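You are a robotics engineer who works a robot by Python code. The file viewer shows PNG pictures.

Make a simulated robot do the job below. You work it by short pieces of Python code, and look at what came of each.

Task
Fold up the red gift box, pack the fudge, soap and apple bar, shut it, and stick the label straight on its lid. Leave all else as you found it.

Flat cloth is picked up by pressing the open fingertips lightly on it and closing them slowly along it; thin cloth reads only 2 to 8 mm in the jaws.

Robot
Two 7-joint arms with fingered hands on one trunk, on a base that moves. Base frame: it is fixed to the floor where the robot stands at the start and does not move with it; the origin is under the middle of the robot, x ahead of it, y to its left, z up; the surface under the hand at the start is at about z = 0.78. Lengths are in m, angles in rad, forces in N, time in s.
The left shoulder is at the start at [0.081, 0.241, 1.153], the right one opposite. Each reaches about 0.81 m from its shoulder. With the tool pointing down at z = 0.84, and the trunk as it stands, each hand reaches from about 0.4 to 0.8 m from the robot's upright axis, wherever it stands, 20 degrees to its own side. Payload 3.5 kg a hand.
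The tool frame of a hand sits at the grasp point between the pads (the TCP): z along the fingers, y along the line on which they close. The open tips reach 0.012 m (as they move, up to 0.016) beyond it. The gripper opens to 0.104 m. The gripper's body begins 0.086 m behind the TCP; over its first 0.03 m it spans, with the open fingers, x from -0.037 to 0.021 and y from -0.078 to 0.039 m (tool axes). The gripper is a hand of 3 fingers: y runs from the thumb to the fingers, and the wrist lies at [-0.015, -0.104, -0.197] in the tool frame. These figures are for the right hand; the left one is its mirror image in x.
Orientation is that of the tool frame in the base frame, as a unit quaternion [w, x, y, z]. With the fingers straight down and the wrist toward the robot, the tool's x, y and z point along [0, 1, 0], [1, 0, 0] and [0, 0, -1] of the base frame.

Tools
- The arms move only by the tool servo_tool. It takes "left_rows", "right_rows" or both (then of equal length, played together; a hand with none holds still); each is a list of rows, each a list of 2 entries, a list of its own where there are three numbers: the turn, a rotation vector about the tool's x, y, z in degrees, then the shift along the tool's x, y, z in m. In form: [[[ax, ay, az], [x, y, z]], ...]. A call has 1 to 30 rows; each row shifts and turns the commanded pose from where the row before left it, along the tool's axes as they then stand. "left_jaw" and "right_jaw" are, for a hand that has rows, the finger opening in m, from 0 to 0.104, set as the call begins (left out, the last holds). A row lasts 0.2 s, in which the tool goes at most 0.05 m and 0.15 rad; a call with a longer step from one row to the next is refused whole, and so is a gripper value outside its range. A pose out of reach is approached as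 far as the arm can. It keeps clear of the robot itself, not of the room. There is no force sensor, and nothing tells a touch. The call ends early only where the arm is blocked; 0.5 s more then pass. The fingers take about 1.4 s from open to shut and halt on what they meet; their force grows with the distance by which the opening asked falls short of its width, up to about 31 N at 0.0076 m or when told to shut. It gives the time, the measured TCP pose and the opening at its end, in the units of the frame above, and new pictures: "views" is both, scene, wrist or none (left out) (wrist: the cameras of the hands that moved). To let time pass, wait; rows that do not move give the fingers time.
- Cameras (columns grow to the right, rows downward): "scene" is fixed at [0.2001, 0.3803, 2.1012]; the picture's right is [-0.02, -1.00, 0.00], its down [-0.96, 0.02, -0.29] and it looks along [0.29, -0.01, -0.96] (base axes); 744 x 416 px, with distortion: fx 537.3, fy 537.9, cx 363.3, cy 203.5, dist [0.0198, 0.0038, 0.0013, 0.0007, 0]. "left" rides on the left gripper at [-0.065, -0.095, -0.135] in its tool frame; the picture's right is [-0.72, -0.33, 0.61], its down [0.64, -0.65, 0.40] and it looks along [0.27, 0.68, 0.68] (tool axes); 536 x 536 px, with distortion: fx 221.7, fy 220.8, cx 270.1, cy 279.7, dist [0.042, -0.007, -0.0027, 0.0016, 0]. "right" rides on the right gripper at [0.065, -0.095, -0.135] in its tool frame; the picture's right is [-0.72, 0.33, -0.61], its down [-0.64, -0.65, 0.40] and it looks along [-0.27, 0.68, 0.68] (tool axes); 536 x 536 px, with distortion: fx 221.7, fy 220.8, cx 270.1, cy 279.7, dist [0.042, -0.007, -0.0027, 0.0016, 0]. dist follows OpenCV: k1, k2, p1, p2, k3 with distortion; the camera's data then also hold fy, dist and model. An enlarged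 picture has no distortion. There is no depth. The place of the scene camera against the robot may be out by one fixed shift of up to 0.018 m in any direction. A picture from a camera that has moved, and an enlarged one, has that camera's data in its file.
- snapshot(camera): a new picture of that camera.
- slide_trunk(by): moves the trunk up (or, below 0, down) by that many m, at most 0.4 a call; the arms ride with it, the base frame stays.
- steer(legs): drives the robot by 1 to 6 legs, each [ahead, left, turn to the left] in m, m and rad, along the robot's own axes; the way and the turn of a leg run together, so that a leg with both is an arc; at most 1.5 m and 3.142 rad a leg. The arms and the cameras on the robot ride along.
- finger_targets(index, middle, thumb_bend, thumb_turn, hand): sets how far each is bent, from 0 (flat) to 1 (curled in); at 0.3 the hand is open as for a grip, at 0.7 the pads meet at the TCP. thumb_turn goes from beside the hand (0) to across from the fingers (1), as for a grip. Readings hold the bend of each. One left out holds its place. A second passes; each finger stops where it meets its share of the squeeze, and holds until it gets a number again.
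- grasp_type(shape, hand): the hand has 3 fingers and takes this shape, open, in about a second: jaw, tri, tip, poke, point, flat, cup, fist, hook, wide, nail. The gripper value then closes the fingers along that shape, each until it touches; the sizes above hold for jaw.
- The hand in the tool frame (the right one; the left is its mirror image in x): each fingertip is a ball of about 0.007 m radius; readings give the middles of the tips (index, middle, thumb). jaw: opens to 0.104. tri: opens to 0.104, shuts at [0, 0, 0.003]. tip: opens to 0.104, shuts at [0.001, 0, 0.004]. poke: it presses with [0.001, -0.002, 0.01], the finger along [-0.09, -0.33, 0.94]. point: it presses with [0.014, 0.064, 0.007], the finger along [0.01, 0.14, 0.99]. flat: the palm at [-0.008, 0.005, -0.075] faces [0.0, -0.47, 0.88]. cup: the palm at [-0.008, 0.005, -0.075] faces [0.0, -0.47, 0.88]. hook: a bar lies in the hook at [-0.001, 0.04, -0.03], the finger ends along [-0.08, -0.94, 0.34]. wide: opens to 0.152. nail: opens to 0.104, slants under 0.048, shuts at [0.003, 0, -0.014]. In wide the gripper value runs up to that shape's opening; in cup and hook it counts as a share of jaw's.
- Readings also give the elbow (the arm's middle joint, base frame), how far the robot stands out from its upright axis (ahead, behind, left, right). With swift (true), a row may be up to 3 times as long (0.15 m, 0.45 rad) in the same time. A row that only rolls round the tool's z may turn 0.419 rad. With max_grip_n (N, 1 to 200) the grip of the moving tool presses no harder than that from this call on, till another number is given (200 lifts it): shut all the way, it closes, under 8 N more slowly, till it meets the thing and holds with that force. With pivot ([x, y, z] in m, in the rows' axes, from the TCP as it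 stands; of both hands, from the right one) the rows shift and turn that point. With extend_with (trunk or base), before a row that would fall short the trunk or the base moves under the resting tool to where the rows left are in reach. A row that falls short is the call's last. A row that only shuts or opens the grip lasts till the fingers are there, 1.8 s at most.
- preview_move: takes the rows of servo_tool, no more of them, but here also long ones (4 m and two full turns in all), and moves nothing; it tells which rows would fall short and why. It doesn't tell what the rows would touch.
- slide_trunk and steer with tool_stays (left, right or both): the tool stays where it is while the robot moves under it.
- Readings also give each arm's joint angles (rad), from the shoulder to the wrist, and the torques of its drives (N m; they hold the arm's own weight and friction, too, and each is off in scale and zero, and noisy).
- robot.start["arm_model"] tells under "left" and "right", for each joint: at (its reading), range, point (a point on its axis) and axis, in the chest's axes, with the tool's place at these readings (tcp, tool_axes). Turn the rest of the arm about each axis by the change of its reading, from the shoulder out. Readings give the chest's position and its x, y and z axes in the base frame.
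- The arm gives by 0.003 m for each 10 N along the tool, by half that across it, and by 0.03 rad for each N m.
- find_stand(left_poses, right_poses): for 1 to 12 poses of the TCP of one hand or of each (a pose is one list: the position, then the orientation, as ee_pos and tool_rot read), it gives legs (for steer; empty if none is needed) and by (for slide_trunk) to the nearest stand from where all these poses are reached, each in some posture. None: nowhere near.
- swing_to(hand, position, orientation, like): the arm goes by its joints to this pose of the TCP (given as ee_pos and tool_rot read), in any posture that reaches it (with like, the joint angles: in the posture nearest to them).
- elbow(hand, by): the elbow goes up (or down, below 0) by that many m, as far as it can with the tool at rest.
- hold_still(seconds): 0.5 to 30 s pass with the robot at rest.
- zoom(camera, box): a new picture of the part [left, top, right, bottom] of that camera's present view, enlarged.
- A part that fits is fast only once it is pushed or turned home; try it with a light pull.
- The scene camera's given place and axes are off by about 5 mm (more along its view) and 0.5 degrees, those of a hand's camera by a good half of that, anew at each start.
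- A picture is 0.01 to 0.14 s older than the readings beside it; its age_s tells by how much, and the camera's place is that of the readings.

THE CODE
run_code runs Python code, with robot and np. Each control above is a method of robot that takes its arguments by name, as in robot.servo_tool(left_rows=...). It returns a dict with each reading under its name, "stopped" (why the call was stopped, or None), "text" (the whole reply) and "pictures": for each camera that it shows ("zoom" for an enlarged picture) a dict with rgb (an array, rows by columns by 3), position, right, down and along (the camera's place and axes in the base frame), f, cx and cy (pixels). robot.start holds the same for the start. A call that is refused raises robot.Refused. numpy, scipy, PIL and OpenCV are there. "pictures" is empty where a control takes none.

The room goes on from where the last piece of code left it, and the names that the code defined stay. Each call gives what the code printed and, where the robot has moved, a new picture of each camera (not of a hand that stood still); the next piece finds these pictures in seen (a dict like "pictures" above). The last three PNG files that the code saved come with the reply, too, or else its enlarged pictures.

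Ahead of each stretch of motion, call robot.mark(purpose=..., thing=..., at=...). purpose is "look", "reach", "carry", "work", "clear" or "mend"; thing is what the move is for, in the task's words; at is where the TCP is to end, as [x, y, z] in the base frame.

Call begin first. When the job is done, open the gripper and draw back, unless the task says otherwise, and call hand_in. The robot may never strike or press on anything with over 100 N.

Request:
begin()

```text
The code runs in /workdir/runs/start0.
t: 0.0
left_ee_pos: [0.2995, 0.4594, 0.9128]
left_tool_rot: [0.001, 0.708, 0.706, 0.001]
left_grip_width: 0.1038
left_shape: jaw
left_bend: [0.3, 0.3, 0.3, 0.97]
left_fingertips: [[-0.0055, 0.058, 0.0035], [0.011, 0.0592, 0.0032], [0.0008, -0.0588, 0.0025]]
left_joint angles: [-0.503, 0.668, 1.061, 2.4, 1.18, -1.485, -0.009]
left_joint torques: [-0.54, 6.45, 3.81, 1.57, 0.01, 0.53, 0.05]
left_elbow: [-0.044, 0.4479, 0.9728]
right_ee_pos: [0.4658, 0.0801, 0.9695]
right_tool_rot: [0.0, 0.707, 0.707, 0.0]
right_grip_width: 0.1036
right_shape: jaw
right_bend: [0.3, 0.3, 0.3, 0.97]
right_fingertips: [[0.0066, 0.0584, 0.0027], [-0.0109, 0.0598, 0.004], [0.0002, -0.0595, 0.002]]
right_joint angles: [1.534, -0.026, -1.33, 1.754, -2.414, 1.887, -1.613]
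right_joint torques: [12.69, -1.15, 5.69, 1.76, -0.59, -0.13, 0.01]
right_elbow: [0.3778, -0.2046, 1.0936]
trunk travel left (down, up): [-0.25, 0.504]
robot x, y, heading: [0.0015, -0.0019, -0.0]
stands out: [0.542, 0.24, 0.533, 0.296]
chest position: [0.062, -0.0007, 1.1562]
chest axes: [[0.9853, 0.0, -0.1709], [0.0, 1.0, 0.0], [0.1709, 0.0, 0.9853]]
at 0 s; pictures: scene, right, left
```

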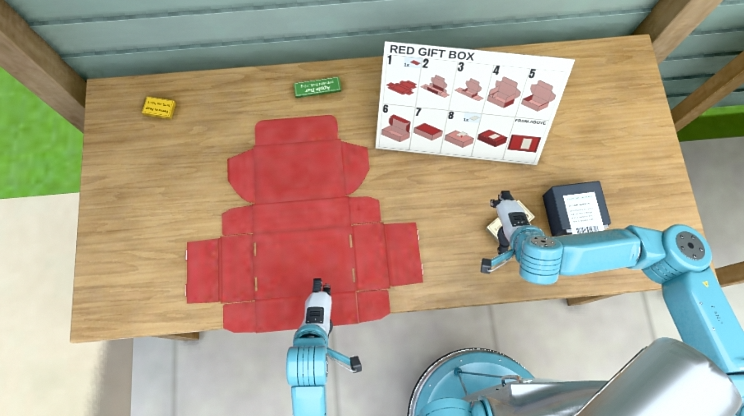

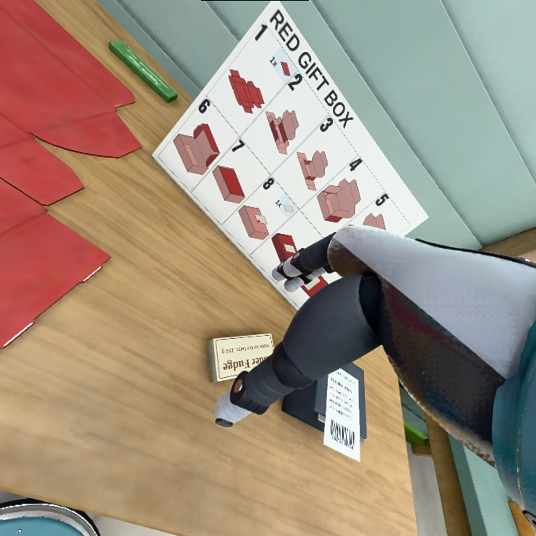

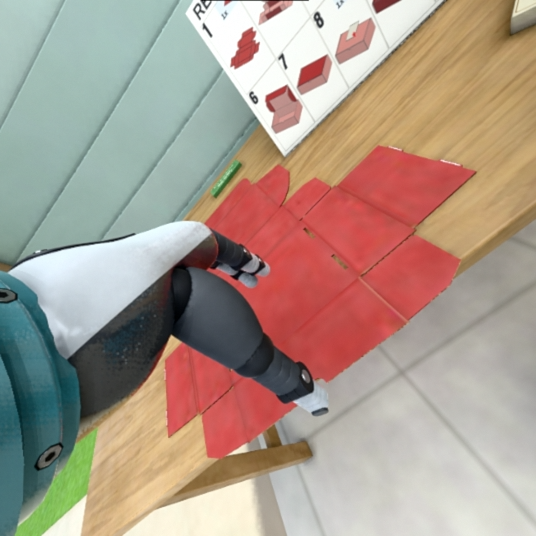

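```python
from PIL import Image
import json
print(robot.start.keys())
for k,v in robot.start.items():
    if k not in ('pictures','text'):
        print(k, v)
for k,v in robot.start['pictures'].items():
    print(k, {kk:vv for kk,vv in v.items() if kk!='rgb'}, v['rgb'].shape)
r=robot.zoom(camera='scene', box=[370,35,580,170])
Image.fromarray(r['pictures']['zoom']['rgb']).save('z1.png')
print({kk:vv for kk,vv in r['pictures']['zoom'].items() if kk!='rgb'}, r['pictures']['zoom']['rgb'].shape)
r=robot.zoom(camera='scene', box=[170,100,440,345])
Image.fromarray(r['pictures']['zoom']['rgb']).save('z2.png')
r=robot.zoom(camera='scene', box=[470,165,630,265])
Image.fromarray(r['pictures']['zoom']['rgb']).save('z3.png')
```

```text
dict_keys(['stopped', 'text', 't', 'left_ee_pos', 'left_tool_rot', 'left_grip_width', 'left_shape', 'left_bend', 'left_fingertips', 'left_joint angles', 'left_joint torques', 'left_elbow', 'right_ee_pos', 'right_tool_rot', 'right_grip_width', 'right_shape', 'right_bend', 'right_fingertips', 'right_joint angles', 'right_joint torques', 'right_elbow', 'trunk travel left (down, up)', 'robot x, y, heading', 'stands out', 'chest position', 'chest axes', 'pictures', 'arm_model'])
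stopped None
t 0.0
left_ee_pos [0.2995, 0.4594, 0.9128]
left_tool_rot [0.001, 0.708, 0.706, 0.001]
left_grip_width 0.1038
left_shape jaw
left_bend [0.3, 0.3, 0.3, 0.97]
left_fingertips [[-0.0055, 0.058, 0.0035], [0.011, 0.0592, 0.0032], [0.0008, -0.0588, 0.0025]]
left_joint angles [-0.503, 0.668, 1.061, 2.4, 1.18, -1.485, -0.009]
left_joint torques [-0.54, 6.45, 3.81, 1.57, 0.01, 0.53, 0.05]
left_elbow [-0.044, 0.4479, 0.9728]
right_ee_pos [0.4658, 0.0801, 0.9695]
right_tool_rot [0.0, 0.707, 0.707, 0.0]
right_grip_width 0.1036
right_shape jaw
right_bend [0.3, 0.3, 0.3, 0.97]
right_fingertips [[0.0066, 0.0584, 0.0027], [-0.0109, 0.0598, 0.004], [0.0002, -0.0595, 0.002]]
right_joint angles [1.534, -0.026, -1.33, 1.754, -2.414, 1.887, -1.613]
right_joint torques [12.69, -1.15, 5.69, 1.76, -0.59, -0.13, 0.01]
right_elbow [0.3778, -0.2046, 1.0936]
trunk travel left (down, up) [-0.25, 0.504]
robot x, y, heading [0.0015, -0.0019, -0.0]
stands out [0.542, 0.24, 0.533, 0.296]
chest position [0.062, -0.0007, 1.1562]
chest axes [[0.9853, 0.0, -0.1709], [0.0, 1.0, 0.0], [0.1709, 0.0, 0.9853]]
arm_model {'left': {'at': [-0.50196, 0.66776, 1.06081, 2.39948, 1.17949, -1.48475, -0.00803], 'range': [[-1.15192, 2.96706], [-0.40143, 2.56563], [-2.56563, 2.56563], [0.03491, 2.51327], [-2.86234, 2.86234], [-2.00713, 2.00713], [-3.00197, 3.00197]], 'point': [[0.02, 0.1735, 0.0], [0.02, 0.2405, 0.0], [-0.0142, 0.2966, -0.0623], [-0.0742, 0.447, -0.2007], [-0.0007, 0.4741, -0.1495], [0.14, 0.4754, -0.0229], [0.1802, 0.4753, -0.0604]], 'axis': [[0.0, -1.0, 0.0], [0.8767, 0.0, -0.4811], [0.3778, -0.6192, 0.6884], [0.6196, -0.3834, -0.6849], [-0.7434, -0.0067, -0.6688], [0.0036, -1.0, 0.006], [-0.7302, 0.0015, 0.6832]], 'slides': [False, False, False, False, False, False, False], 'tcp': [0.2768, 0.46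, -0.1992], 'tool_axes': [[0.0019, 1.0, -0.0002], [0.9851, -0.0018, 0.172], [0.172, -0.0005, -0.9851]]}, 'right': {'at': [1.53327, -0.02635, -1.32994, 1.75458, -2.41344, 1.88722, -1.61286], 'range': [[-1.15192, 2.96706], [-0.40143, 2.56563], [-2.56563, 2.56563], [0.03491, 2.51327], [-2.86234, 2.86234], [-2.00713, 2.00713], [-3.00197, 3.00197]], 'point': [[0.02, -0.1735, 0.0], [0.02, -0.2405, 0.0], [0.1104, -0.2381, -0.0034], [0.3208, -0.2047, -0.0044], [0.3312, -0.1142, 0.0173], [0.2935, 0.0656, 0.0632], [0.3336, 0.0655, 0.0256]], 'axis': [[0.0, -1.0, 0.0], [-0.0375, 0.0, -0.9993], [0.9989, 0.0264, -0.0375], [0.0427, -0.2385, 0.9702], [-0.1991, 0.9496, 0.2422], [-0.6835, 0.0426, -0.7287], [0.7294, -0.0003, -0.6841]], 'slides': [False, False, False, False, False, False, False], 'tcp': [0.4301, 0.0806, -0.1133], 'tool_axes': [[0.0005, 1.0, 0.0002], [0.9853, -0.0005, 0.1708], [0.1708, 0.0001, -0.9853]]}}
scene {'position': array([0.2001, 0.3803, 2.1012]), 'right': array([-0.0247, -0.9997,  0.    ]), 'down': array([-0.958 ,  0.0236, -0.2858]), 'along': array([ 0.2858, -0.007 , -0.9583]), 'f': 537.3, 'cx': 363.3, 'cy': 203.5, 'fy': 537.9, 'dist': array([0.0198, 0.0038, 0.0013, 0.0007, 0.    ]), 'model': 'radial', 'age_s': 0.115} (416, 744, 3)
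right {'position': array([0.3703, 0.1462, 1.106 ]), 'right': array([ 0.3258, -0.7191,  0.6138]), 'down': array([-0.6532, -0.6406, -0.4036]), 'along': array([ 0.6835, -0.2695, -0.6785]), 'f': 221.7, 'cx': 270.1, 'cy': 279.7, 'fy': 220.8, 'dist': array([ 0.042 , -0.007 , -0.0027,  0.0016,  0.    ]), 'model': 'radial', 'age_s': 0.098} (536, 536, 3)
left {'position': array([0.2056, 0.3938, 1.0469]), 'right': array([-0.3268, -0.7197, -0.6126]), 'down': array([-0.6516,  0.641 , -0.4056]), 'along': array([ 0.6846,  0.2667, -0.6785]), 'f': 221.7, 'cx': 270.1, 'cy': 279.7, 'fy': 220.8, 'dist': array([ 0.042 , -0.007 , -0.0027,  0.0016,  0.    ]), 'model': 'radial', 'age_s': 0.104} (536, 536, 3)
{'position': array([0.2001, 0.3803, 2.1012]), 'right': array([-0.0247, -0.9997,  0.    ]), 'down': array([-0.958 ,  0.0236, -0.2858]), 'along': array([ 0.2858, -0.007 , -0.9583]), 'f': 1662.5, 'cx': 27.7, 'cy': 520.2, 'age_s': 0.115} (417, 744, 3)
at 0 s; pictures: z1.png, z2.png, z3.png
```

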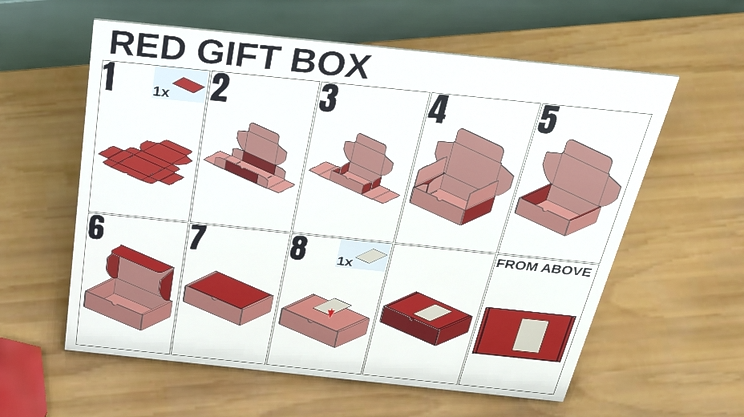

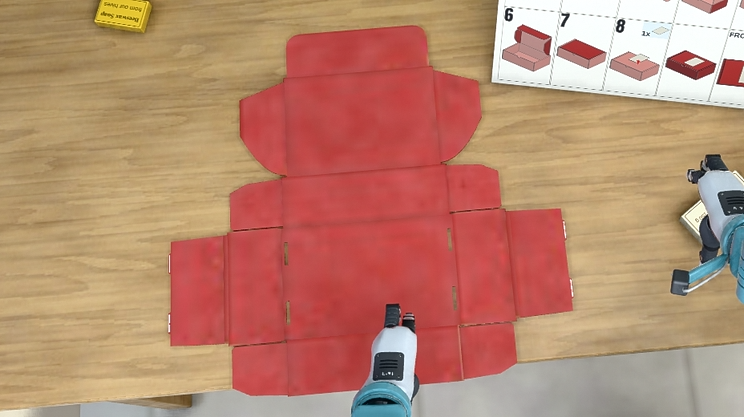

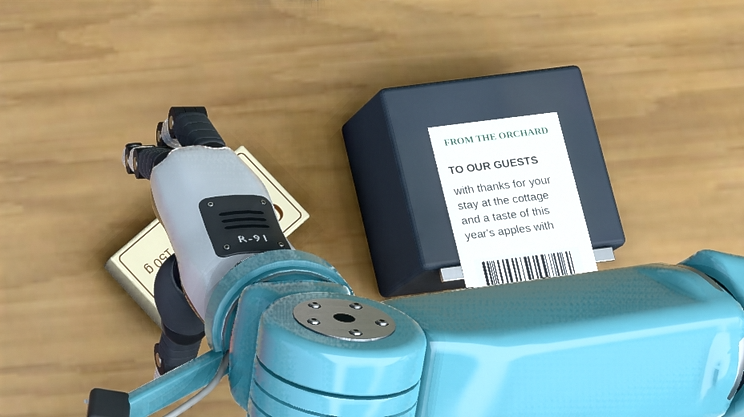

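```python
def Z(cam, box, name=None):
    r=robot.zoom(camera=cam, box=box)
    p=r['pictures']['zoom']
    if name: Image.fromarray(p['rgb']).save(name)
    return p
a=Z('scene',[380,55,480,110],'z1.png')
b=Z('scene',[470,60,570,116],'z2.png')
c=Z('scene',[375,100,480,160],'z3.png')
```

```text
at 0 s; pictures: z1.png, z2.png, z3.png
```

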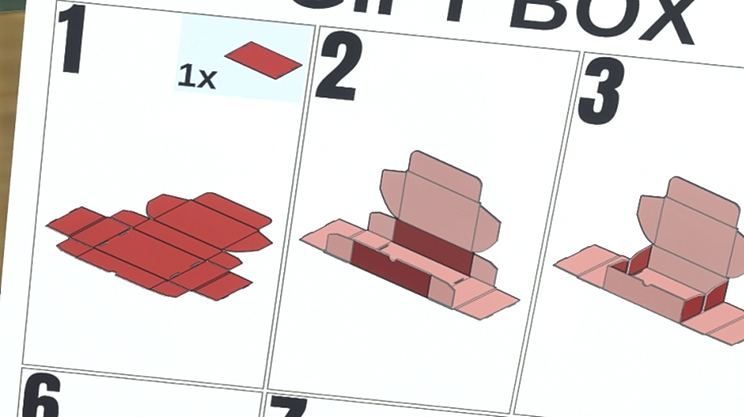

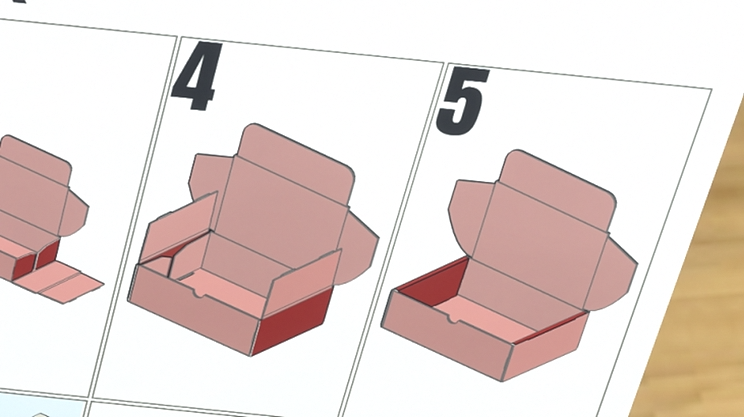

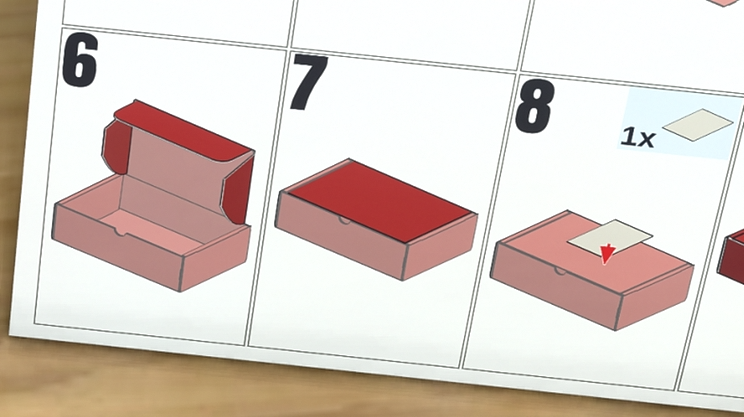

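```python
a=Z('scene',[455,108,555,165],'z1.png')
b=Z('right',[210,40,400,230],'z2.png')
c=Z('right',[150,110,330,290],'z3.png')
```

```text
at 0 s; pictures: z1.png, z2.png, z3.png
```

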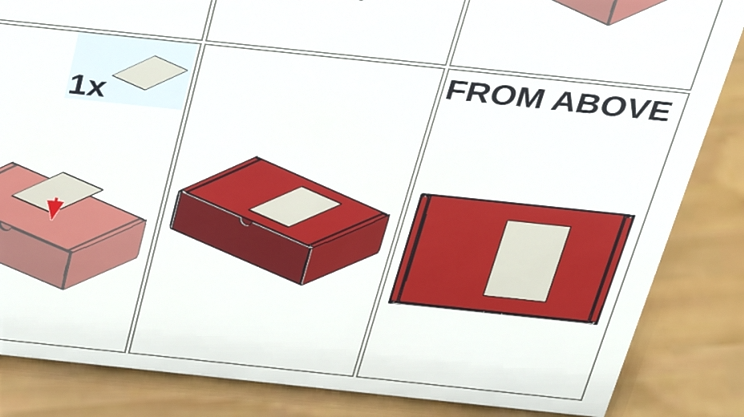

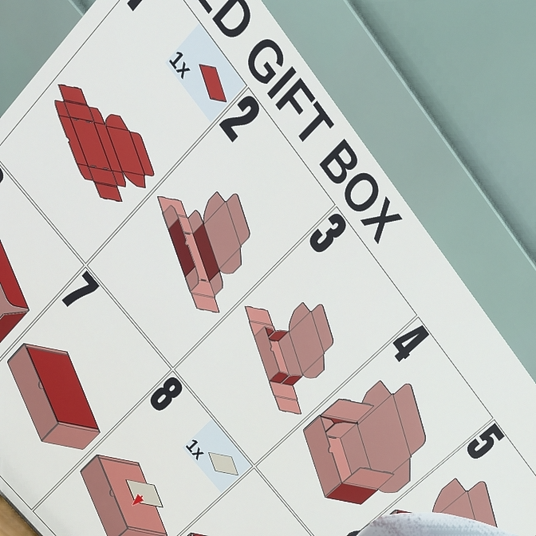

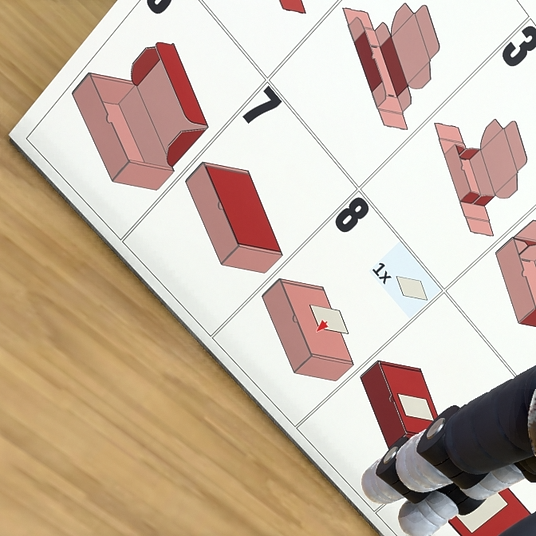

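```python
import cv2
from scipy.spatial.transform import Rotation as Rot
def ray(p,u,v):
    f=p['f']; fy=p.get('fy',f)
    if 'dist' in p and p['dist'] is not None:
        K=np.array([[f,0,p['cx']],[0,fy,p['cy']],[0,0,1]])
        xy=cv2.undistortPoints(np.array([[[u,v]]],float),K,np.array(p['dist'],float)).ravel()
    else:
        xy=[(u-p['cx'])/f,(v-p['cy'])/fy]
    d=np.array(p['right'])*xy[0]+np.array(p['down'])*xy[1]+np.array(p['along'])
    return np.array(p['position'],float), d/np.linalg.norm(d)
def onz(p,u,v,z=0.78):
    o,d=ray(p,u,v); return o+d*(z-o[2])/d[2]
def proj(p,X):
    X=np.atleast_2d(np.array(X,float))-np.array(p['position'])
    M=np.array([p['right'],p['down'],p['along']],float)
    c=np.linalg.solve(M.T,X.T).T
    x=c[:,0]/c[:,2]; y=c[:,1]/c[:,2]
    if 'dist' in p and p['dist'] is not None:
        k1,k2,p1,p2,k3=p['dist']; r2=x*x+y*y
        rad=1+k1*r2+k2*r2**2+k3*r2**3
        x,y=x*rad+2*p1*x*y+p2*(r2+2*x*x), y*rad+p1*(r2+2*y*y)+2*p2*x*y
    return np.stack([p['f']*x+p['cx'],p.get('fy',p['f'])*y+p['cy']],1)
def tri(*obs):
    A=np.zeros((3,3));b=np.zeros(3);rs=[]
    for p,u,v in obs:
        o,d=ray(p,u,v); M=np.eye(3)-np.outer(d,d);A+=M;b+=M@o;rs.append((o,M))
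    X=np.linalg.solve(A,b)
    return X,[float(np.linalg.norm(M@(X-o))) for o,M in rs]
np.set_printoptions(precision=4,suppress=True,linewidth=160)
S1=Z('scene',[175,225,325,340],'z1.png')
S2=Z('scene',[300,210,450,330],'z2.png')
S3=Z('scene',[210,108,400,240],'z3.png')
```

```text
at 0 s; pictures: z1.png, z2.png, z3.png
```

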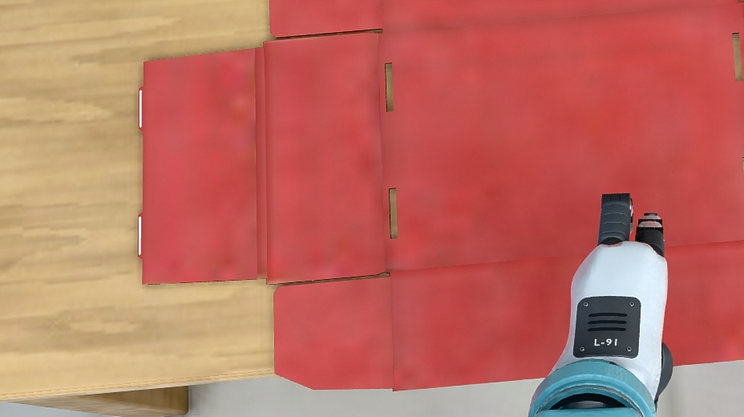

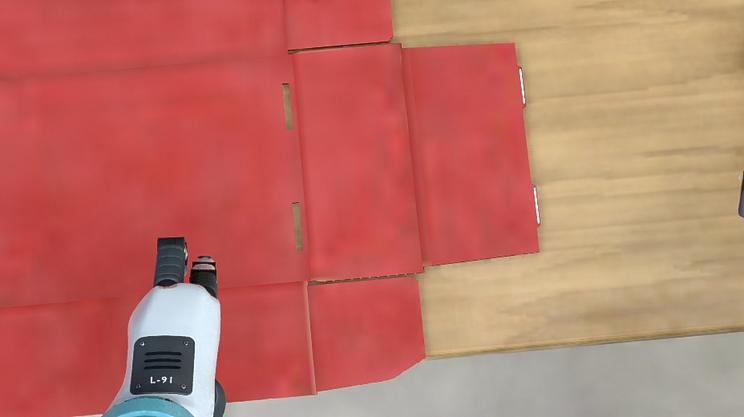

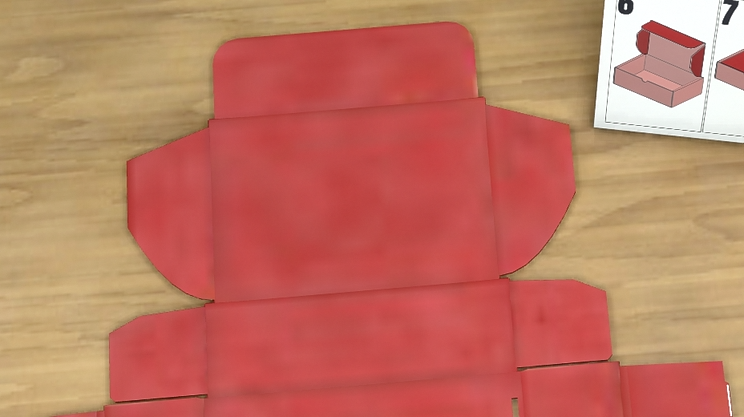

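```python
L1=Z('left',[300,130,490,320],'z1.png')
L2=Z('left',[140,310,320,490],'z2.png')
R1=Z('right',[0,170,180,350],'z3.png')
```

```text
at 0 s; pictures: z1.png, z2.png, z3.png
```

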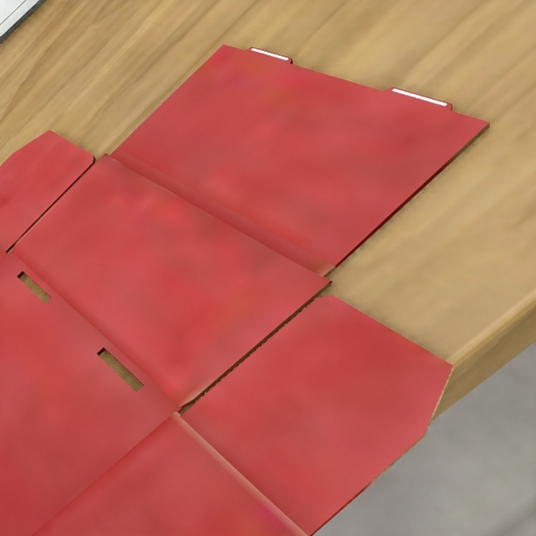

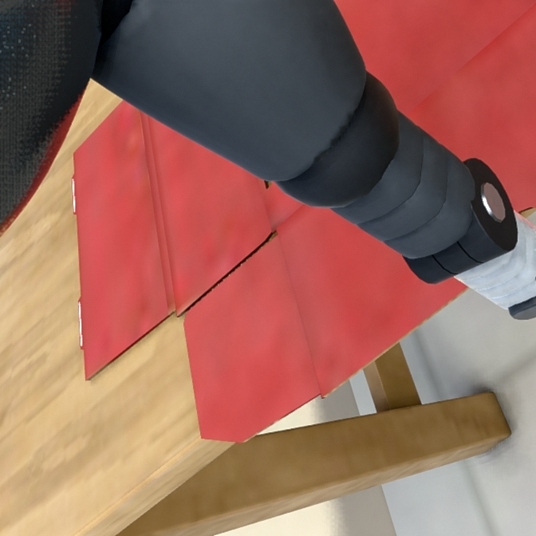

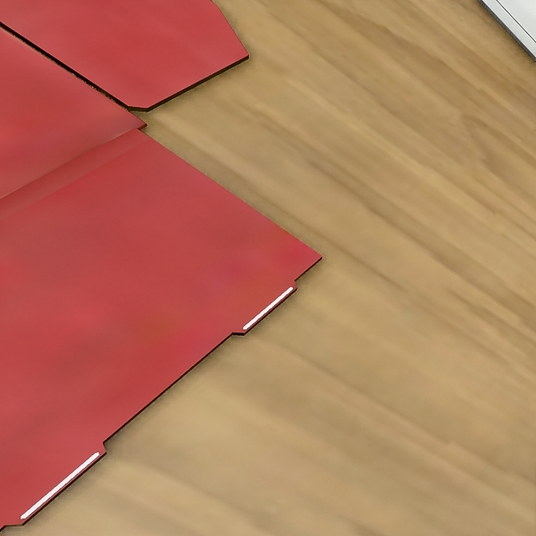

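```python
print('inner R far', tri((L1,223,45),(R1,322,258)), tri((L1,223,45),(S2,515,43)), tri((R1,322,258),(S2,515,43)))
print('side R far top', tri((L1,106,154),(R1,147,124)), tri((L1,106,154),(S2,402,44)))
print('inner R near', tri((L1,489,123),(S2,539,251)))
print('side R near top', tri((L1,331,282),(S2,424,273)))
print('base near R', tri((L1,180,411),(S2,308,282)))
print('slot near R c', tri((L1,120,369),(S2,297,226)))
print('slot far R c', tri((L1,35,287),(S2,287,106)))
print('ear BR corner', tri((L1,50,131),(R1,248,57)), tri((L1,50,131),(S3,606,291)))
print('ear FR corner', tri((L1,453,366),(S2,426,357)))
print('inner L near', tri((L2,87,379),(S1,143,284)))
print('inner L far', tri((L2,74,151),(S1,144,62)))
print('side L near top', tri((L2,177,316),(S1,267,284)))
print('base near L', tri((L2,275,233),(S1,389,273)))
print('front wall L', tri((L2,323,398),(S1,394,390)))
print('ear FL', tri((L2,202,438),(S1,275,374)))
```

```text
inner R far (array([0.5234, 0.2354, 0.7927]), [0.0012836436446422472, 0.0012836436446421785]) (array([0.5377, 0.2345, 0.7843]), [0.004518497779410736, 0.004518497779410697]) (array([0.5394, 0.2394, 0.7677]), [0.005237876104303551, 0.0052378761043035535])
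side R far top (array([0.5249, 0.3155, 0.7927]), [0.0008525692297087965, 0.0008525692297086343]) (array([0.5406, 0.3165, 0.782 ]), [0.004102317489097723, 0.004102317489097771])
inner R near (array([0.385 , 0.2265, 0.7859]), [0.004578385265444013, 0.004578385265444024])
side R near top (array([0.3731, 0.3073, 0.7829]), [0.004235710185301209, 0.00423571018530116])
base near R (array([0.3714, 0.3881, 0.7757]), [0.004457641633048823, 0.004457641633048793])
slot near R c (array([0.4114, 0.3952, 0.7765]), [0.004276847681344269, 0.004276847681344104])
slot far R c (array([0.4985, 0.4003, 0.7779]), [0.004692403114226343, 0.004692403114226395])
ear BR corner (array([0.5802, 0.3237, 0.7937]), [0.0011352163003080207, 0.0011352163003082885]) (array([0.6006, 0.3253, 0.7818]), [0.0046450366289786105, 0.004645036628978687])
ear FR corner (array([0.3141, 0.3088, 0.7855]), [0.004241361359917109, 0.004241361359917001])
inner L near (array([0.3537, 0.8064, 0.7744]), [0.0008108573154082171, 0.0008108573154082685])
inner L far (array([0.5068, 0.8137, 0.778 ]), [0.0026411179591601607, 0.00264111795916006])
side L near top (array([0.3516, 0.7233, 0.7738]), [0.0007233860312351861, 0.0007233860312350837])
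base near L (array([0.3568, 0.6419, 0.7722]), [0.0005193644632115748, 0.0005193644632116206])
front wall L (array([0.2791, 0.637 , 0.7692]), [0.0005314065134601768, 0.0005314065134601215])
ear FL (array([0.2919, 0.7155, 0.7726]), [0.00012965523814750218, 0.00012965523814751002])
at 0 s; pictures: none, as the robot has not moved
```

```python
def ortho(p,x0,x1,y0,y1,z=0.78,res=0.001):
    xs=np.arange(x1,x0,-res); ys=np.arange(y1,y0,-res)
    XX,YY=np.meshgrid(xs,ys,indexing='ij')
    P=np.stack([XX.ravel(),YY.ravel(),np.full(XX.size,z)],1)
    uv=proj(p,P).reshape(XX.shape+(2,)).astype(np.float32)
    return cv2.remap(p['rgb'],uv[...,0],uv[...,1],cv2.INTER_LINEAR)
st=robot.start['pictures']
o=[ortho(st[k],0.25,0.95,-0.25,0.95,res=0.0015) for k in ('scene','left','right')]
Image.fromarray(np.vstack(o)).save('z1.png')
H1=Z('scene',[285,265,375,385],'z2.png')
H2=Z('left',[200,220,350,430],'z3.png')
```

```text
at 0 s; pictures: z1.png, z2.png, z3.png
```

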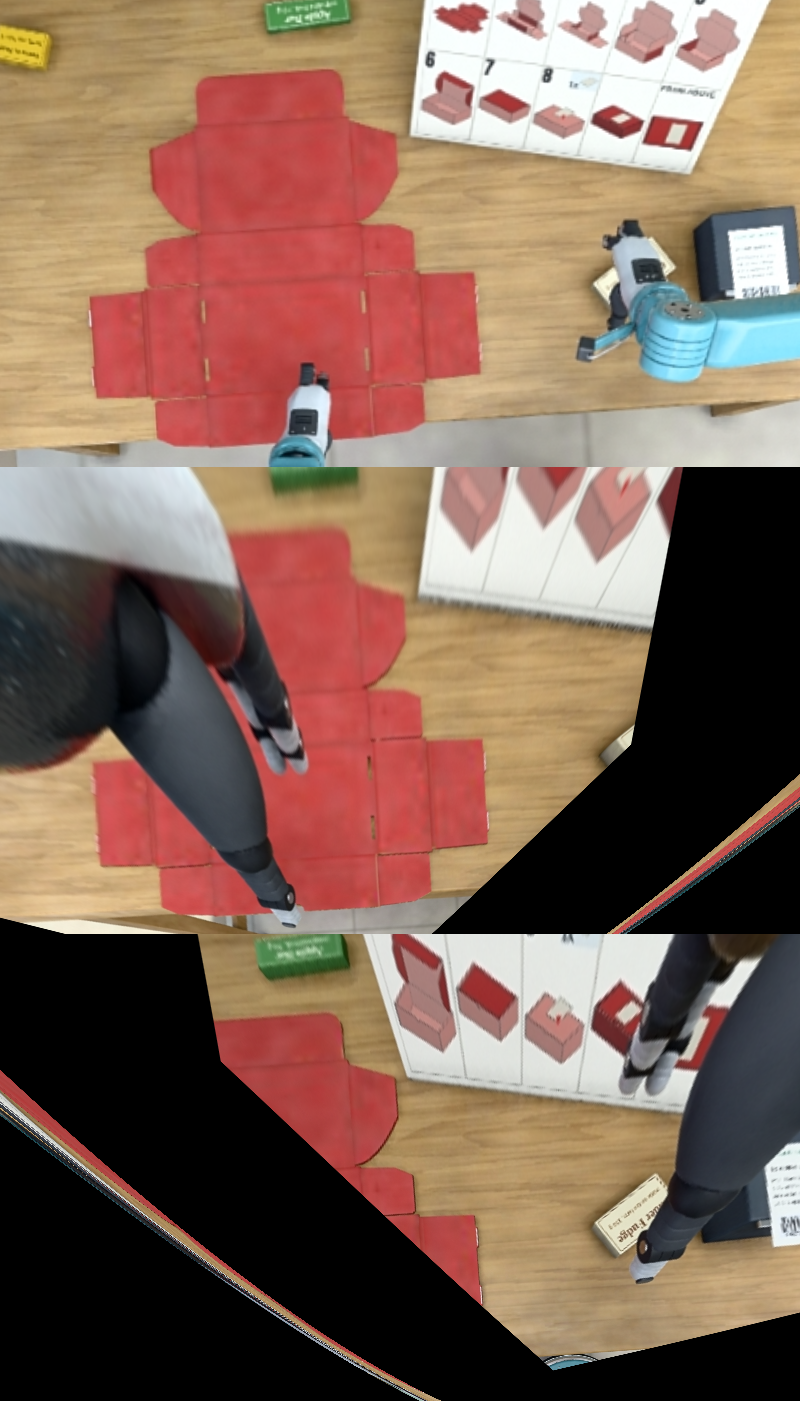

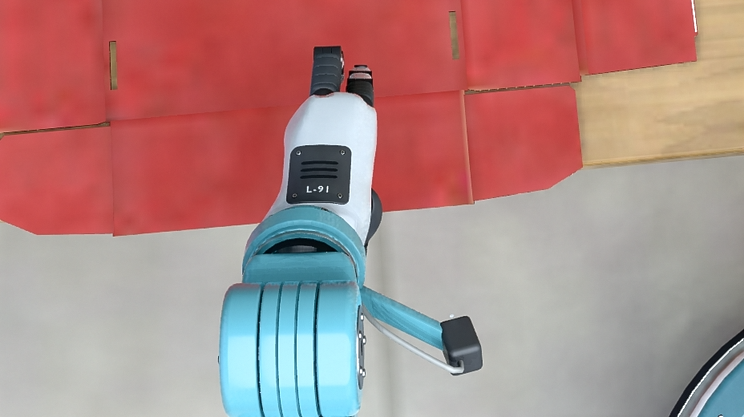

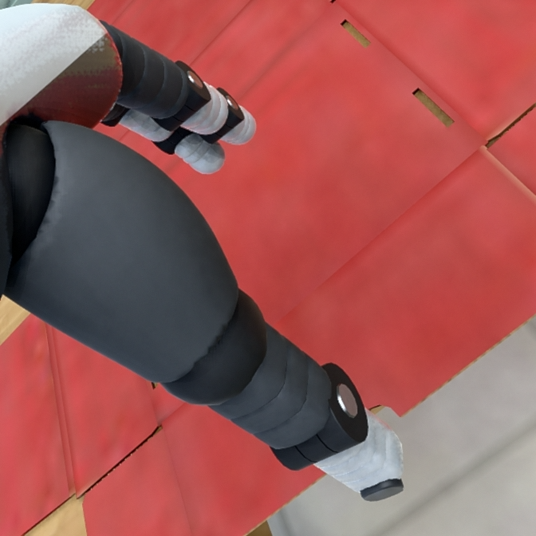

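```python
def tiles(cam, boxes):
    return [Z(cam,b) for b in boxes]
def grid(x0,y0,x1,y1,w,h,ov=0.15):
    nx=max(1,int(np.ceil((x1-x0-w)/(w*(1-ov))))+1); ny=max(1,int(np.ceil((y1-y0-h)/(h*(1-ov))))+1)
    return [[int(x),int(y),int(x+w),int(y+h)] for y in np.linspace(y0,y1-h,ny) for x in np.linspace(x0,x1-w,nx)]
import time
t0=time.time()
TS=tiles('scene',grid(60,60,680,350,186,104))
TL=tiles('left',grid(130,0,536,480,150,150))
TR=tiles('right',grid(0,0,430,536,150,150))
print(len(TS),len(TL),len(TR),time.time()-t0)
def mosaic(T,x0,x1,y0,y1,z=0.78,res=0.001):
    xs=np.arange(x1,x0,-res); ys=np.arange(y1,y0,-res)
    XX,YY=np.meshgrid(xs,ys,indexing='ij')
    P=np.stack([XX.ravel(),YY.ravel(),np.full(XX.size,z)],1)
    acc=np.zeros(XX.shape+(3,));W=np.zeros(XX.shape)
    for p in T:
        front=((P-p['position'])@p['along']).reshape(XX.shape)>0.02
        uv=proj(p,P).reshape(XX.shape+(2,)).astype(np.float32)
        h,w=p['rgb'].shape[:2]
        wt=np.clip(np.minimum(np.minimum(uv[...,0],w-1-uv[...,0]),np.minimum(uv[...,1],h-1-uv[...,1])),0,30)*front
        if wt.max()<=0: continue
        im=cv2.remap(p['rgb'],uv[...,0],uv[...,1],cv2.INTER_LINEAR)
        acc+=im*wt[...,None];W+=wt
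    return (acc/np.maximum(W,1e-6)[...,None]).astype(np.uint8)
ms=[mosaic(T,0.25,0.95,-0.25,0.95,z=0.787) for T in (TS,TL,TR)]
for i,m in enumerate(ms): Image.fromarray(m).save(f'z{i+1}.png')
```

```text
16 16 20 24.608791828155518
at 0 s; pictures: z1.png, z2.png, z3.png
```

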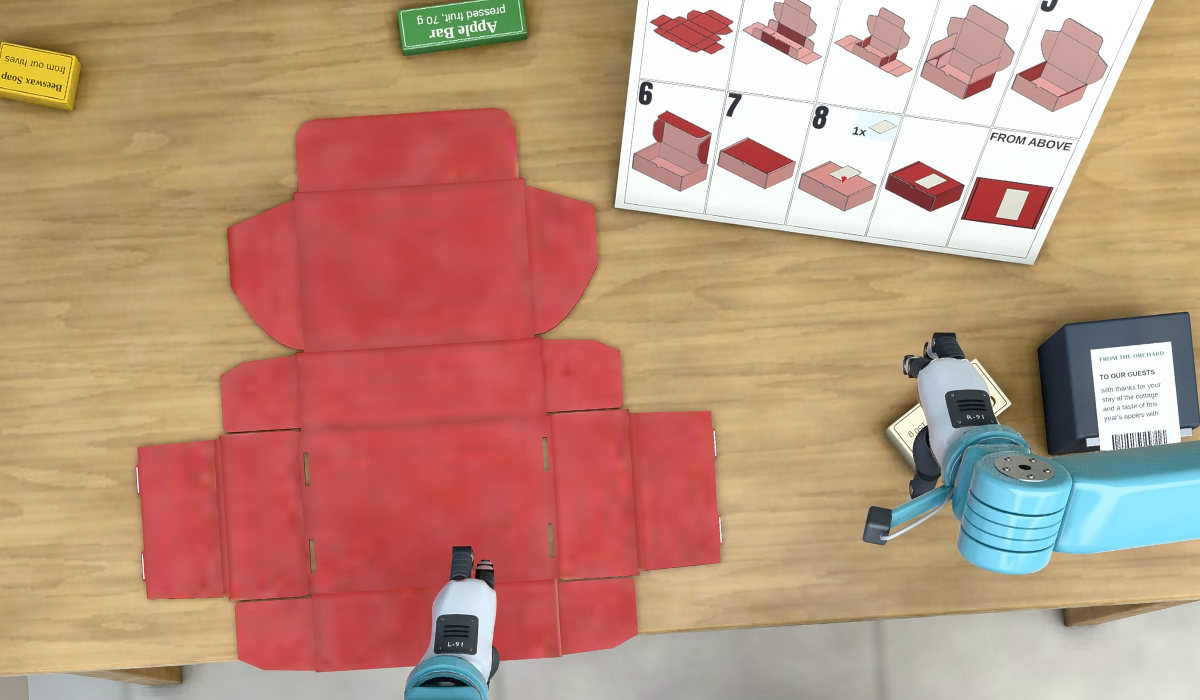

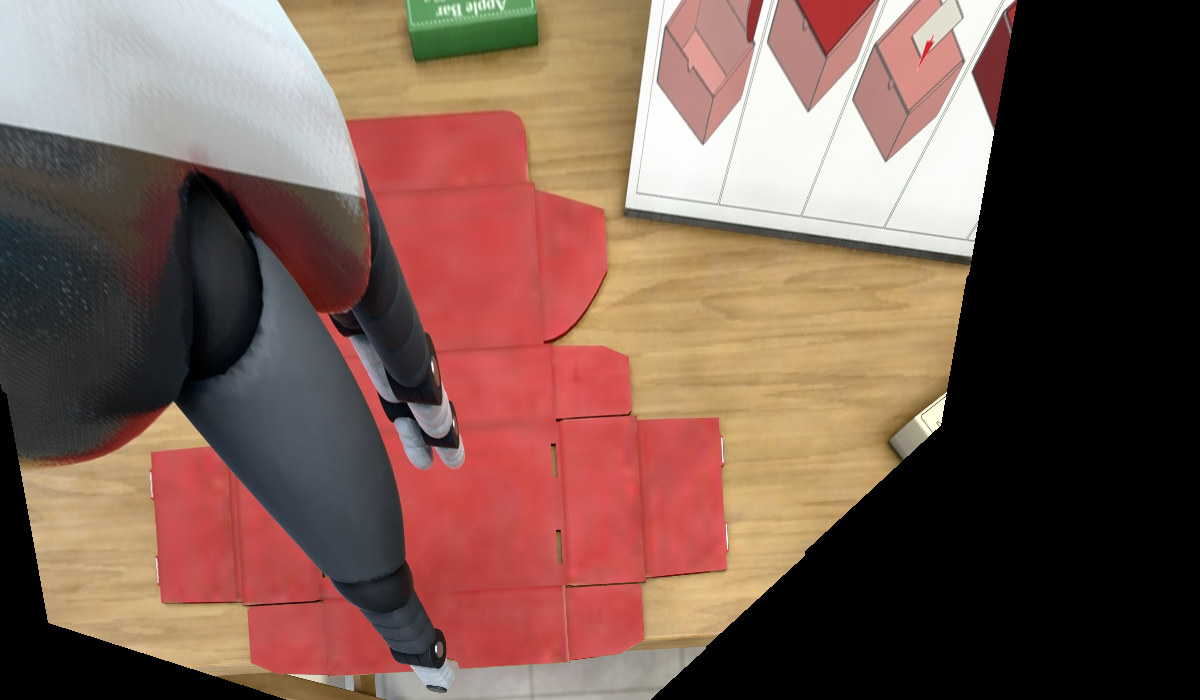

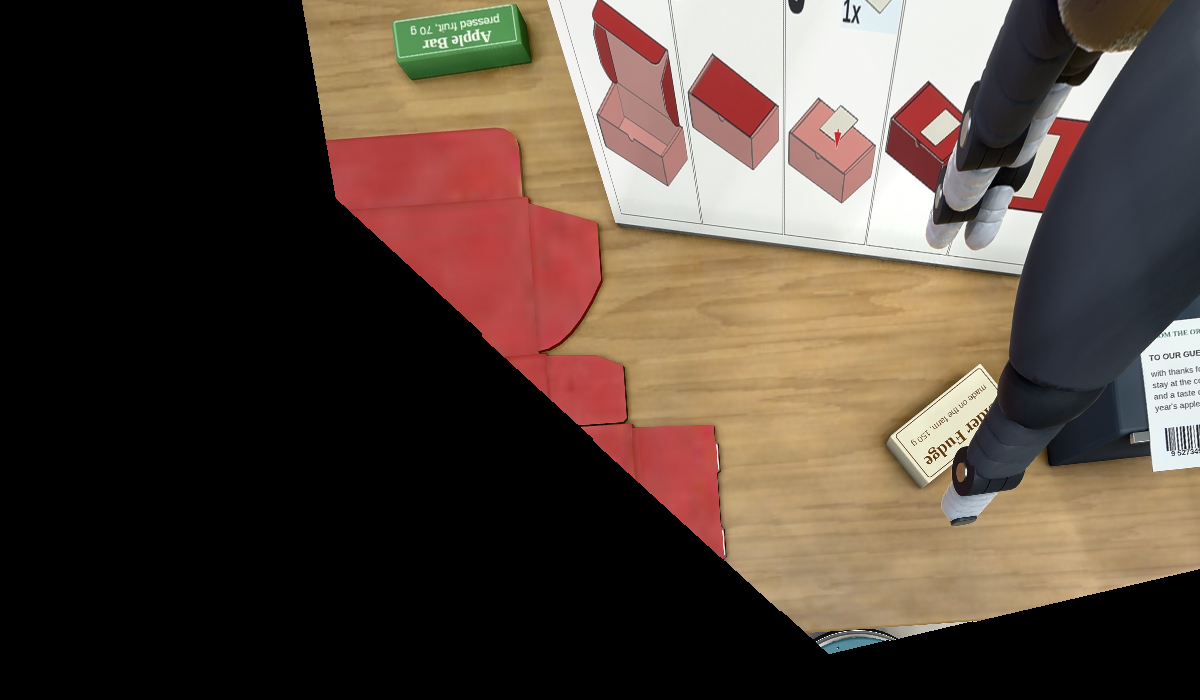

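```python
from scipy.optimize import least_squares
def hp(m):
    g=cv2.cvtColor(m,cv2.COLOR_RGB2GRAY).astype(np.float32)
    return cv2.GaussianBlur(g,(0,0),1.2)-cv2.GaussianBlur(g,(0,0),10)
def woodmask(m):
    h=cv2.cvtColor(m,cv2.COLOR_RGB2HSV)
    k=((h[...,0]>12)&(h[...,0]<26)&(h[...,1]>60)&(h[...,1]<175)&(h[...,2]>90)).astype(np.uint8)
    return cv2.erode(cv2.morphologyEx(k,cv2.MORPH_CLOSE,np.ones((3,3))),np.ones((13,13)))
def match(ma,mb,hs=30,sr=28,step=25,thr=0.7):
    ga,gb=hp(ma),hp(mb);ka,kb=woodmask(ma),woodmask(mb);out=[]
    H,W=ga.shape
    for r in range(hs+sr,H-hs-sr,step):
        for c in range(hs+sr,W-hs-sr,step):
            if ka[r-hs:r+hs,c-hs:c+hs].min()==0: continue
            R=cv2.matchTemplate(gb[r-hs-sr:r+hs+sr,c-hs-sr:c+hs+sr],ga[r-hs:r+hs,c-hs:c+hs],cv2.TM_CCOEFF_NORMED)
            _,mx,_,(j,i)=cv2.minMaxLoc(R)
            if mx<thr or i in(0,2*sr) or j in(0,2*sr): continue
            if kb[r+i-sr-hs:r+i-sr+hs,c+j-sr-hs:c+j-sr+hs].mean()<0.98: continue
            di=0.5*(R[i-1,j]-R[i+1,j])/(R[i-1,j]-2*R[i,j]+R[i+1,j]);dj=0.5*(R[i,j-1]-R[i,j+1])/(R[i,j-1]-2*R[i,j]+R[i,j+1])
            out.append((r,c,r+i-sr+di,c+j-sr+dj,mx))
    return np.array(out)
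mSL=match(ms[0],ms[1]);mSR=match(ms[0],ms[2]);mLR=match(ms[1],ms[2])
print(len(mSL),len(mSR),len(mLR))
def w3(r,c,z=0.787): return np.stack([0.95-r*0.001,0.95-c*0.001,np.full(len(r),z)],1)
cams=[st['scene'],st['left'],st['right']]
def corr_ray(cam,P,par):
    o=np.array(cam['position']);d=P-o
    M=np.array([cam['right'],cam['down'],cam['along']]).T
    return o+M@par[:3], d@(M@Rot.from_rotvec(par[3:]).as_matrix()@np.linalg.inv(M)).T
def hit(cam,P,par,z):
    o,d=corr_ray(cam,P,par);return o+d*((z-o[2])/d[:,2])[:,None]
def res(x,ret=False):
    ps=[x[0:6],x[6:12],x[12:18]];z=x[18];r=[]
    for m,a,b in((mSL,0,1),(mSR,0,2),(mLR,1,2)):
        A=hit(cams[a],w3(m[:,0],m[:,1]),ps[a],z);B=hit(cams[b],w3(m[:,2],m[:,3]),ps[b],z)
        r.append(((A-B)[:,:2]/np.array([0.0006,0.0012])).ravel())
    r=np.concatenate(r)
    if ret: return r
    r=np.sign(r)*np.sqrt(2*(np.sqrt(1+r*r)-1))
    return np.concatenate([r,x[:3]/0.010,x[3:6]/np.radians(0.4),x[6:9]/0.002,x[9:12]/np.radians(0.25),x[12:15]/0.002,x[15:18]/np.radians(0.25),[(z-0.78)/0.005]])
s=least_squares(res,np.r_[np.zeros(18),0.78],x_scale=0.001)
print(s.x[:6],s.x[6:12],s.x[12:18],s.x[18]);print(np.median(np.abs(res(s.x,True))))
print(np.sqrt(np.diag(np.linalg.inv(s.jac.T@s.jac))))
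```

```text
72 64 51
[ 0.0016  0.0095  0.0107 -0.0011  0.003   0.0001] [-0.0009  0.0012 -0.002  -0.0101  0.0023 -0.0001] [ 0.0004 -0.0002  0.0026 -0.0032  0.0029  0.0061] 0.7830738697011942
0.12655571070567298
[0.0058 0.0058 0.0067 0.0045 0.0044 0.0028 0.0015 0.0017 0.0014 0.0019 0.0015 0.002  0.0017 0.0015 0.0015 0.0026 0.0028 0.0023 0.0023]
at 0 s; pictures: none, as the robot has not moved
```

```python
CAL={'scene':s.x[:6].copy(),'left':s.x[6:12].copy(),'right':s.x[12:18].copy()}
ZT=s.x[18]
def fix(p,cam):
    q=dict(p);par=CAL[cam]
    M=np.array([p['right'],p['down'],p['along']],float).T
    U,_,Vt=np.linalg.svd(M);M=U@Vt
    q['position']=np.array(p['position'])+M@par[:3]
    M2=M@Rot.from_rotvec(par[3:]).as_matrix()
    q['right'],q['down'],q['along']=M2[:,0],M2[:,1],M2[:,2]
    return q
fS=lambda p:fix(p,'scene');fL=lambda p:fix(p,'left');fR=lambda p:fix(p,'right')
def T_(n,*obs):
    X,e=tri(*obs);print(n,X,np.round(max(e),4));return X
l1,l2,r1,s1,s2,s3=fL(L1),fL(L2),fR(R1),fS(S1),fS(S2),fS(S3)
T_('inner R far',(l1,223,45),(r1,322,258),(s2,515,43))
T_('side R far top',(l1,106,154),(r1,147,124),(s2,402,44))
T_('inner R near',(l1,489,123),(s2,539,251))
T_('side R near top',(l1,331,282),(s2,424,273))
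T_('base near R',(l1,180,411),(s2,308,282))
T_('slot near R c',(l1,120,369),(s2,297,226))
T_('slot far R c',(l1,35,287),(s2,287,106))
T_('ear BR corner',(l1,50,131),(r1,248,57),(s3,606,291))
T_('ear FR corner',(l1,453,366),(s2,426,357))
T_('inner L near',(l2,87,379),(s1,143,284))
T_('inner L far',(l2,74,151),(s1,144,62))
T_('side L near top',(l2,177,316),(s1,267,284))
T_('base near L',(l2,275,233),(s1,389,273))
T_('front wall L',(l2,323,398),(s1,394,390))
T_('ear FL',(l2,202,438),(s1,275,374))
m=mosaic([fS(p) for p in TS],0.25,0.87,0.19,0.85,z=0.786,res=0.0005)
Image.fromarray(m).save('z1.png');print(m.shape)
```

```text
inner R far [0.5286 0.2348 0.7852] 0.0005
side R far top [0.5303 0.3164 0.7851] 0.0008
inner R near [0.3786 0.2257 0.7855] 0.0002
side R near top [0.3656 0.3066 0.7853] 0.0001
base near R [0.3613 0.3866 0.7849] 0.0004
slot near R c [0.4005 0.3937 0.7848] 0.0002
slot far R c [0.4866 0.3988 0.7839] 0.0004
ear BR corner [0.5888 0.3253 0.7844] 0.0004
ear FR corner [0.3082 0.3073 0.7847] 0.0001
inner L near [0.3428 0.7934 0.7851] 0.0
inner L far [0.4928 0.8022 0.786 ] 0.0005
side L near top [0.3406 0.7117 0.7856] 0.0001
base near L [0.3453 0.6318 0.7857] 0.0006
front wall L [0.27   0.6262 0.7848] 0.0005
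ear FL [0.2826 0.7036 0.7856] 0.0
(1240, 1320, 3)
at 0 s; pictures: z1.png
```

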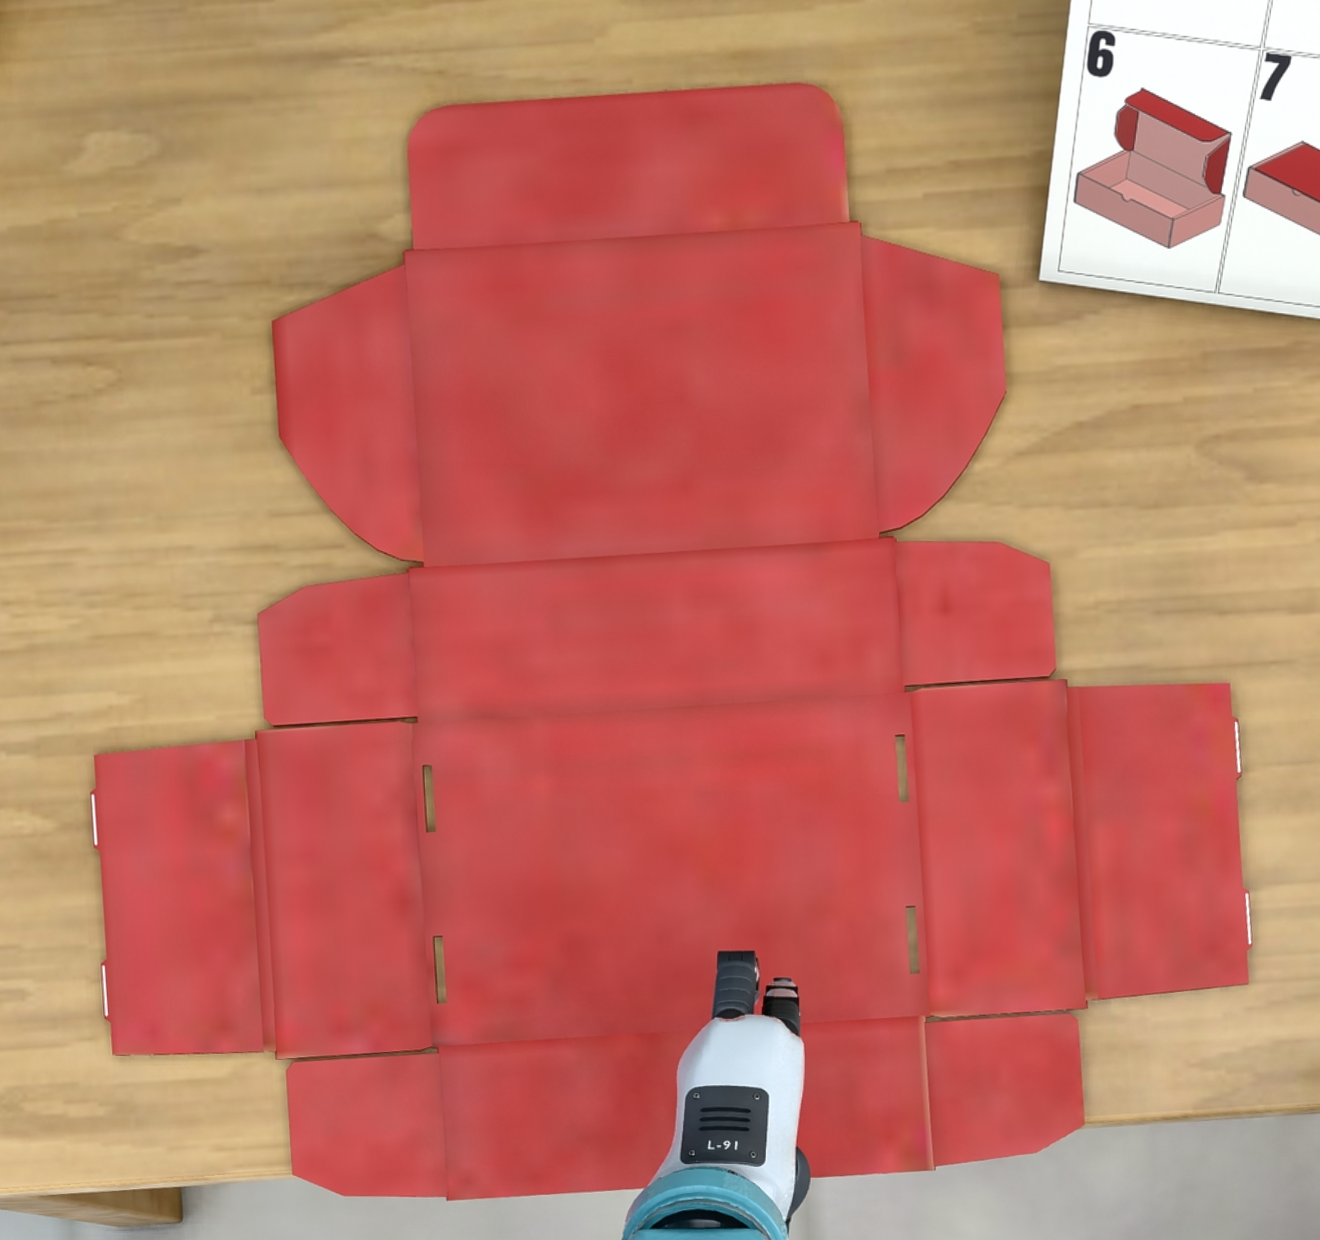

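```python
def bframe(c,th):
    R=Rot.from_rotvec([0,0,th]).as_matrix();return np.array(c,float),R
BO,BR=bframe([0.436,0.5141,0.783],np.radians(3.57))
def B(u,v=None,w=None):
    p=np.array([u,v,w],float) if v is not None else np.array(u,float)
    return BO+p@BR.T
def toB(X): return (np.array(X,float)-BO)@BR
def mosB(T,u0,u1,v0,v1,w=0.002,res=0.0005,gridstep=None):
    us=np.arange(u1,u0,-res); vs=np.arange(v1,v0,-res)
    UU,VV=np.meshgrid(us,vs,indexing='ij')
    P=B(np.stack([UU.ravel(),VV.ravel(),np.full(UU.size,w)],1))
    acc=np.zeros(UU.shape+(3,));W=np.zeros(UU.shape)
    for p in T:
        front=((P-p['position'])@p['along']).reshape(UU.shape)>0.02
        uv=proj(p,P).reshape(UU.shape+(2,)).astype(np.float32)
        h,w_=p['rgb'].shape[:2]
        wt=np.clip(np.minimum(np.minimum(uv[...,0],w_-1-uv[...,0]),np.minimum(uv[...,1],h-1-uv[...,1])),0,30)*front
        if wt.max()<=0: continue
        im=cv2.remap(p['rgb'],uv[...,0],uv[...,1],cv2.INTER_LINEAR)
        acc+=im*wt[...,None];W+=wt
    m=np.ascontiguousarray((acc/np.maximum(W,1e-6)[...,None]).astype(np.uint8))
    return m
m=mosB([fS(p) for p in TS],-0.2,0.4,-0.3,0.3)
Image.fromarray(m).save('z1.png')
a=Z('left',[275,365,345,435],'z2.png')
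b=Z('right',[262,245,332,315],'z3.png')
```

```text
at 0 s; pictures: z1.png, z2.png, z3.png
```

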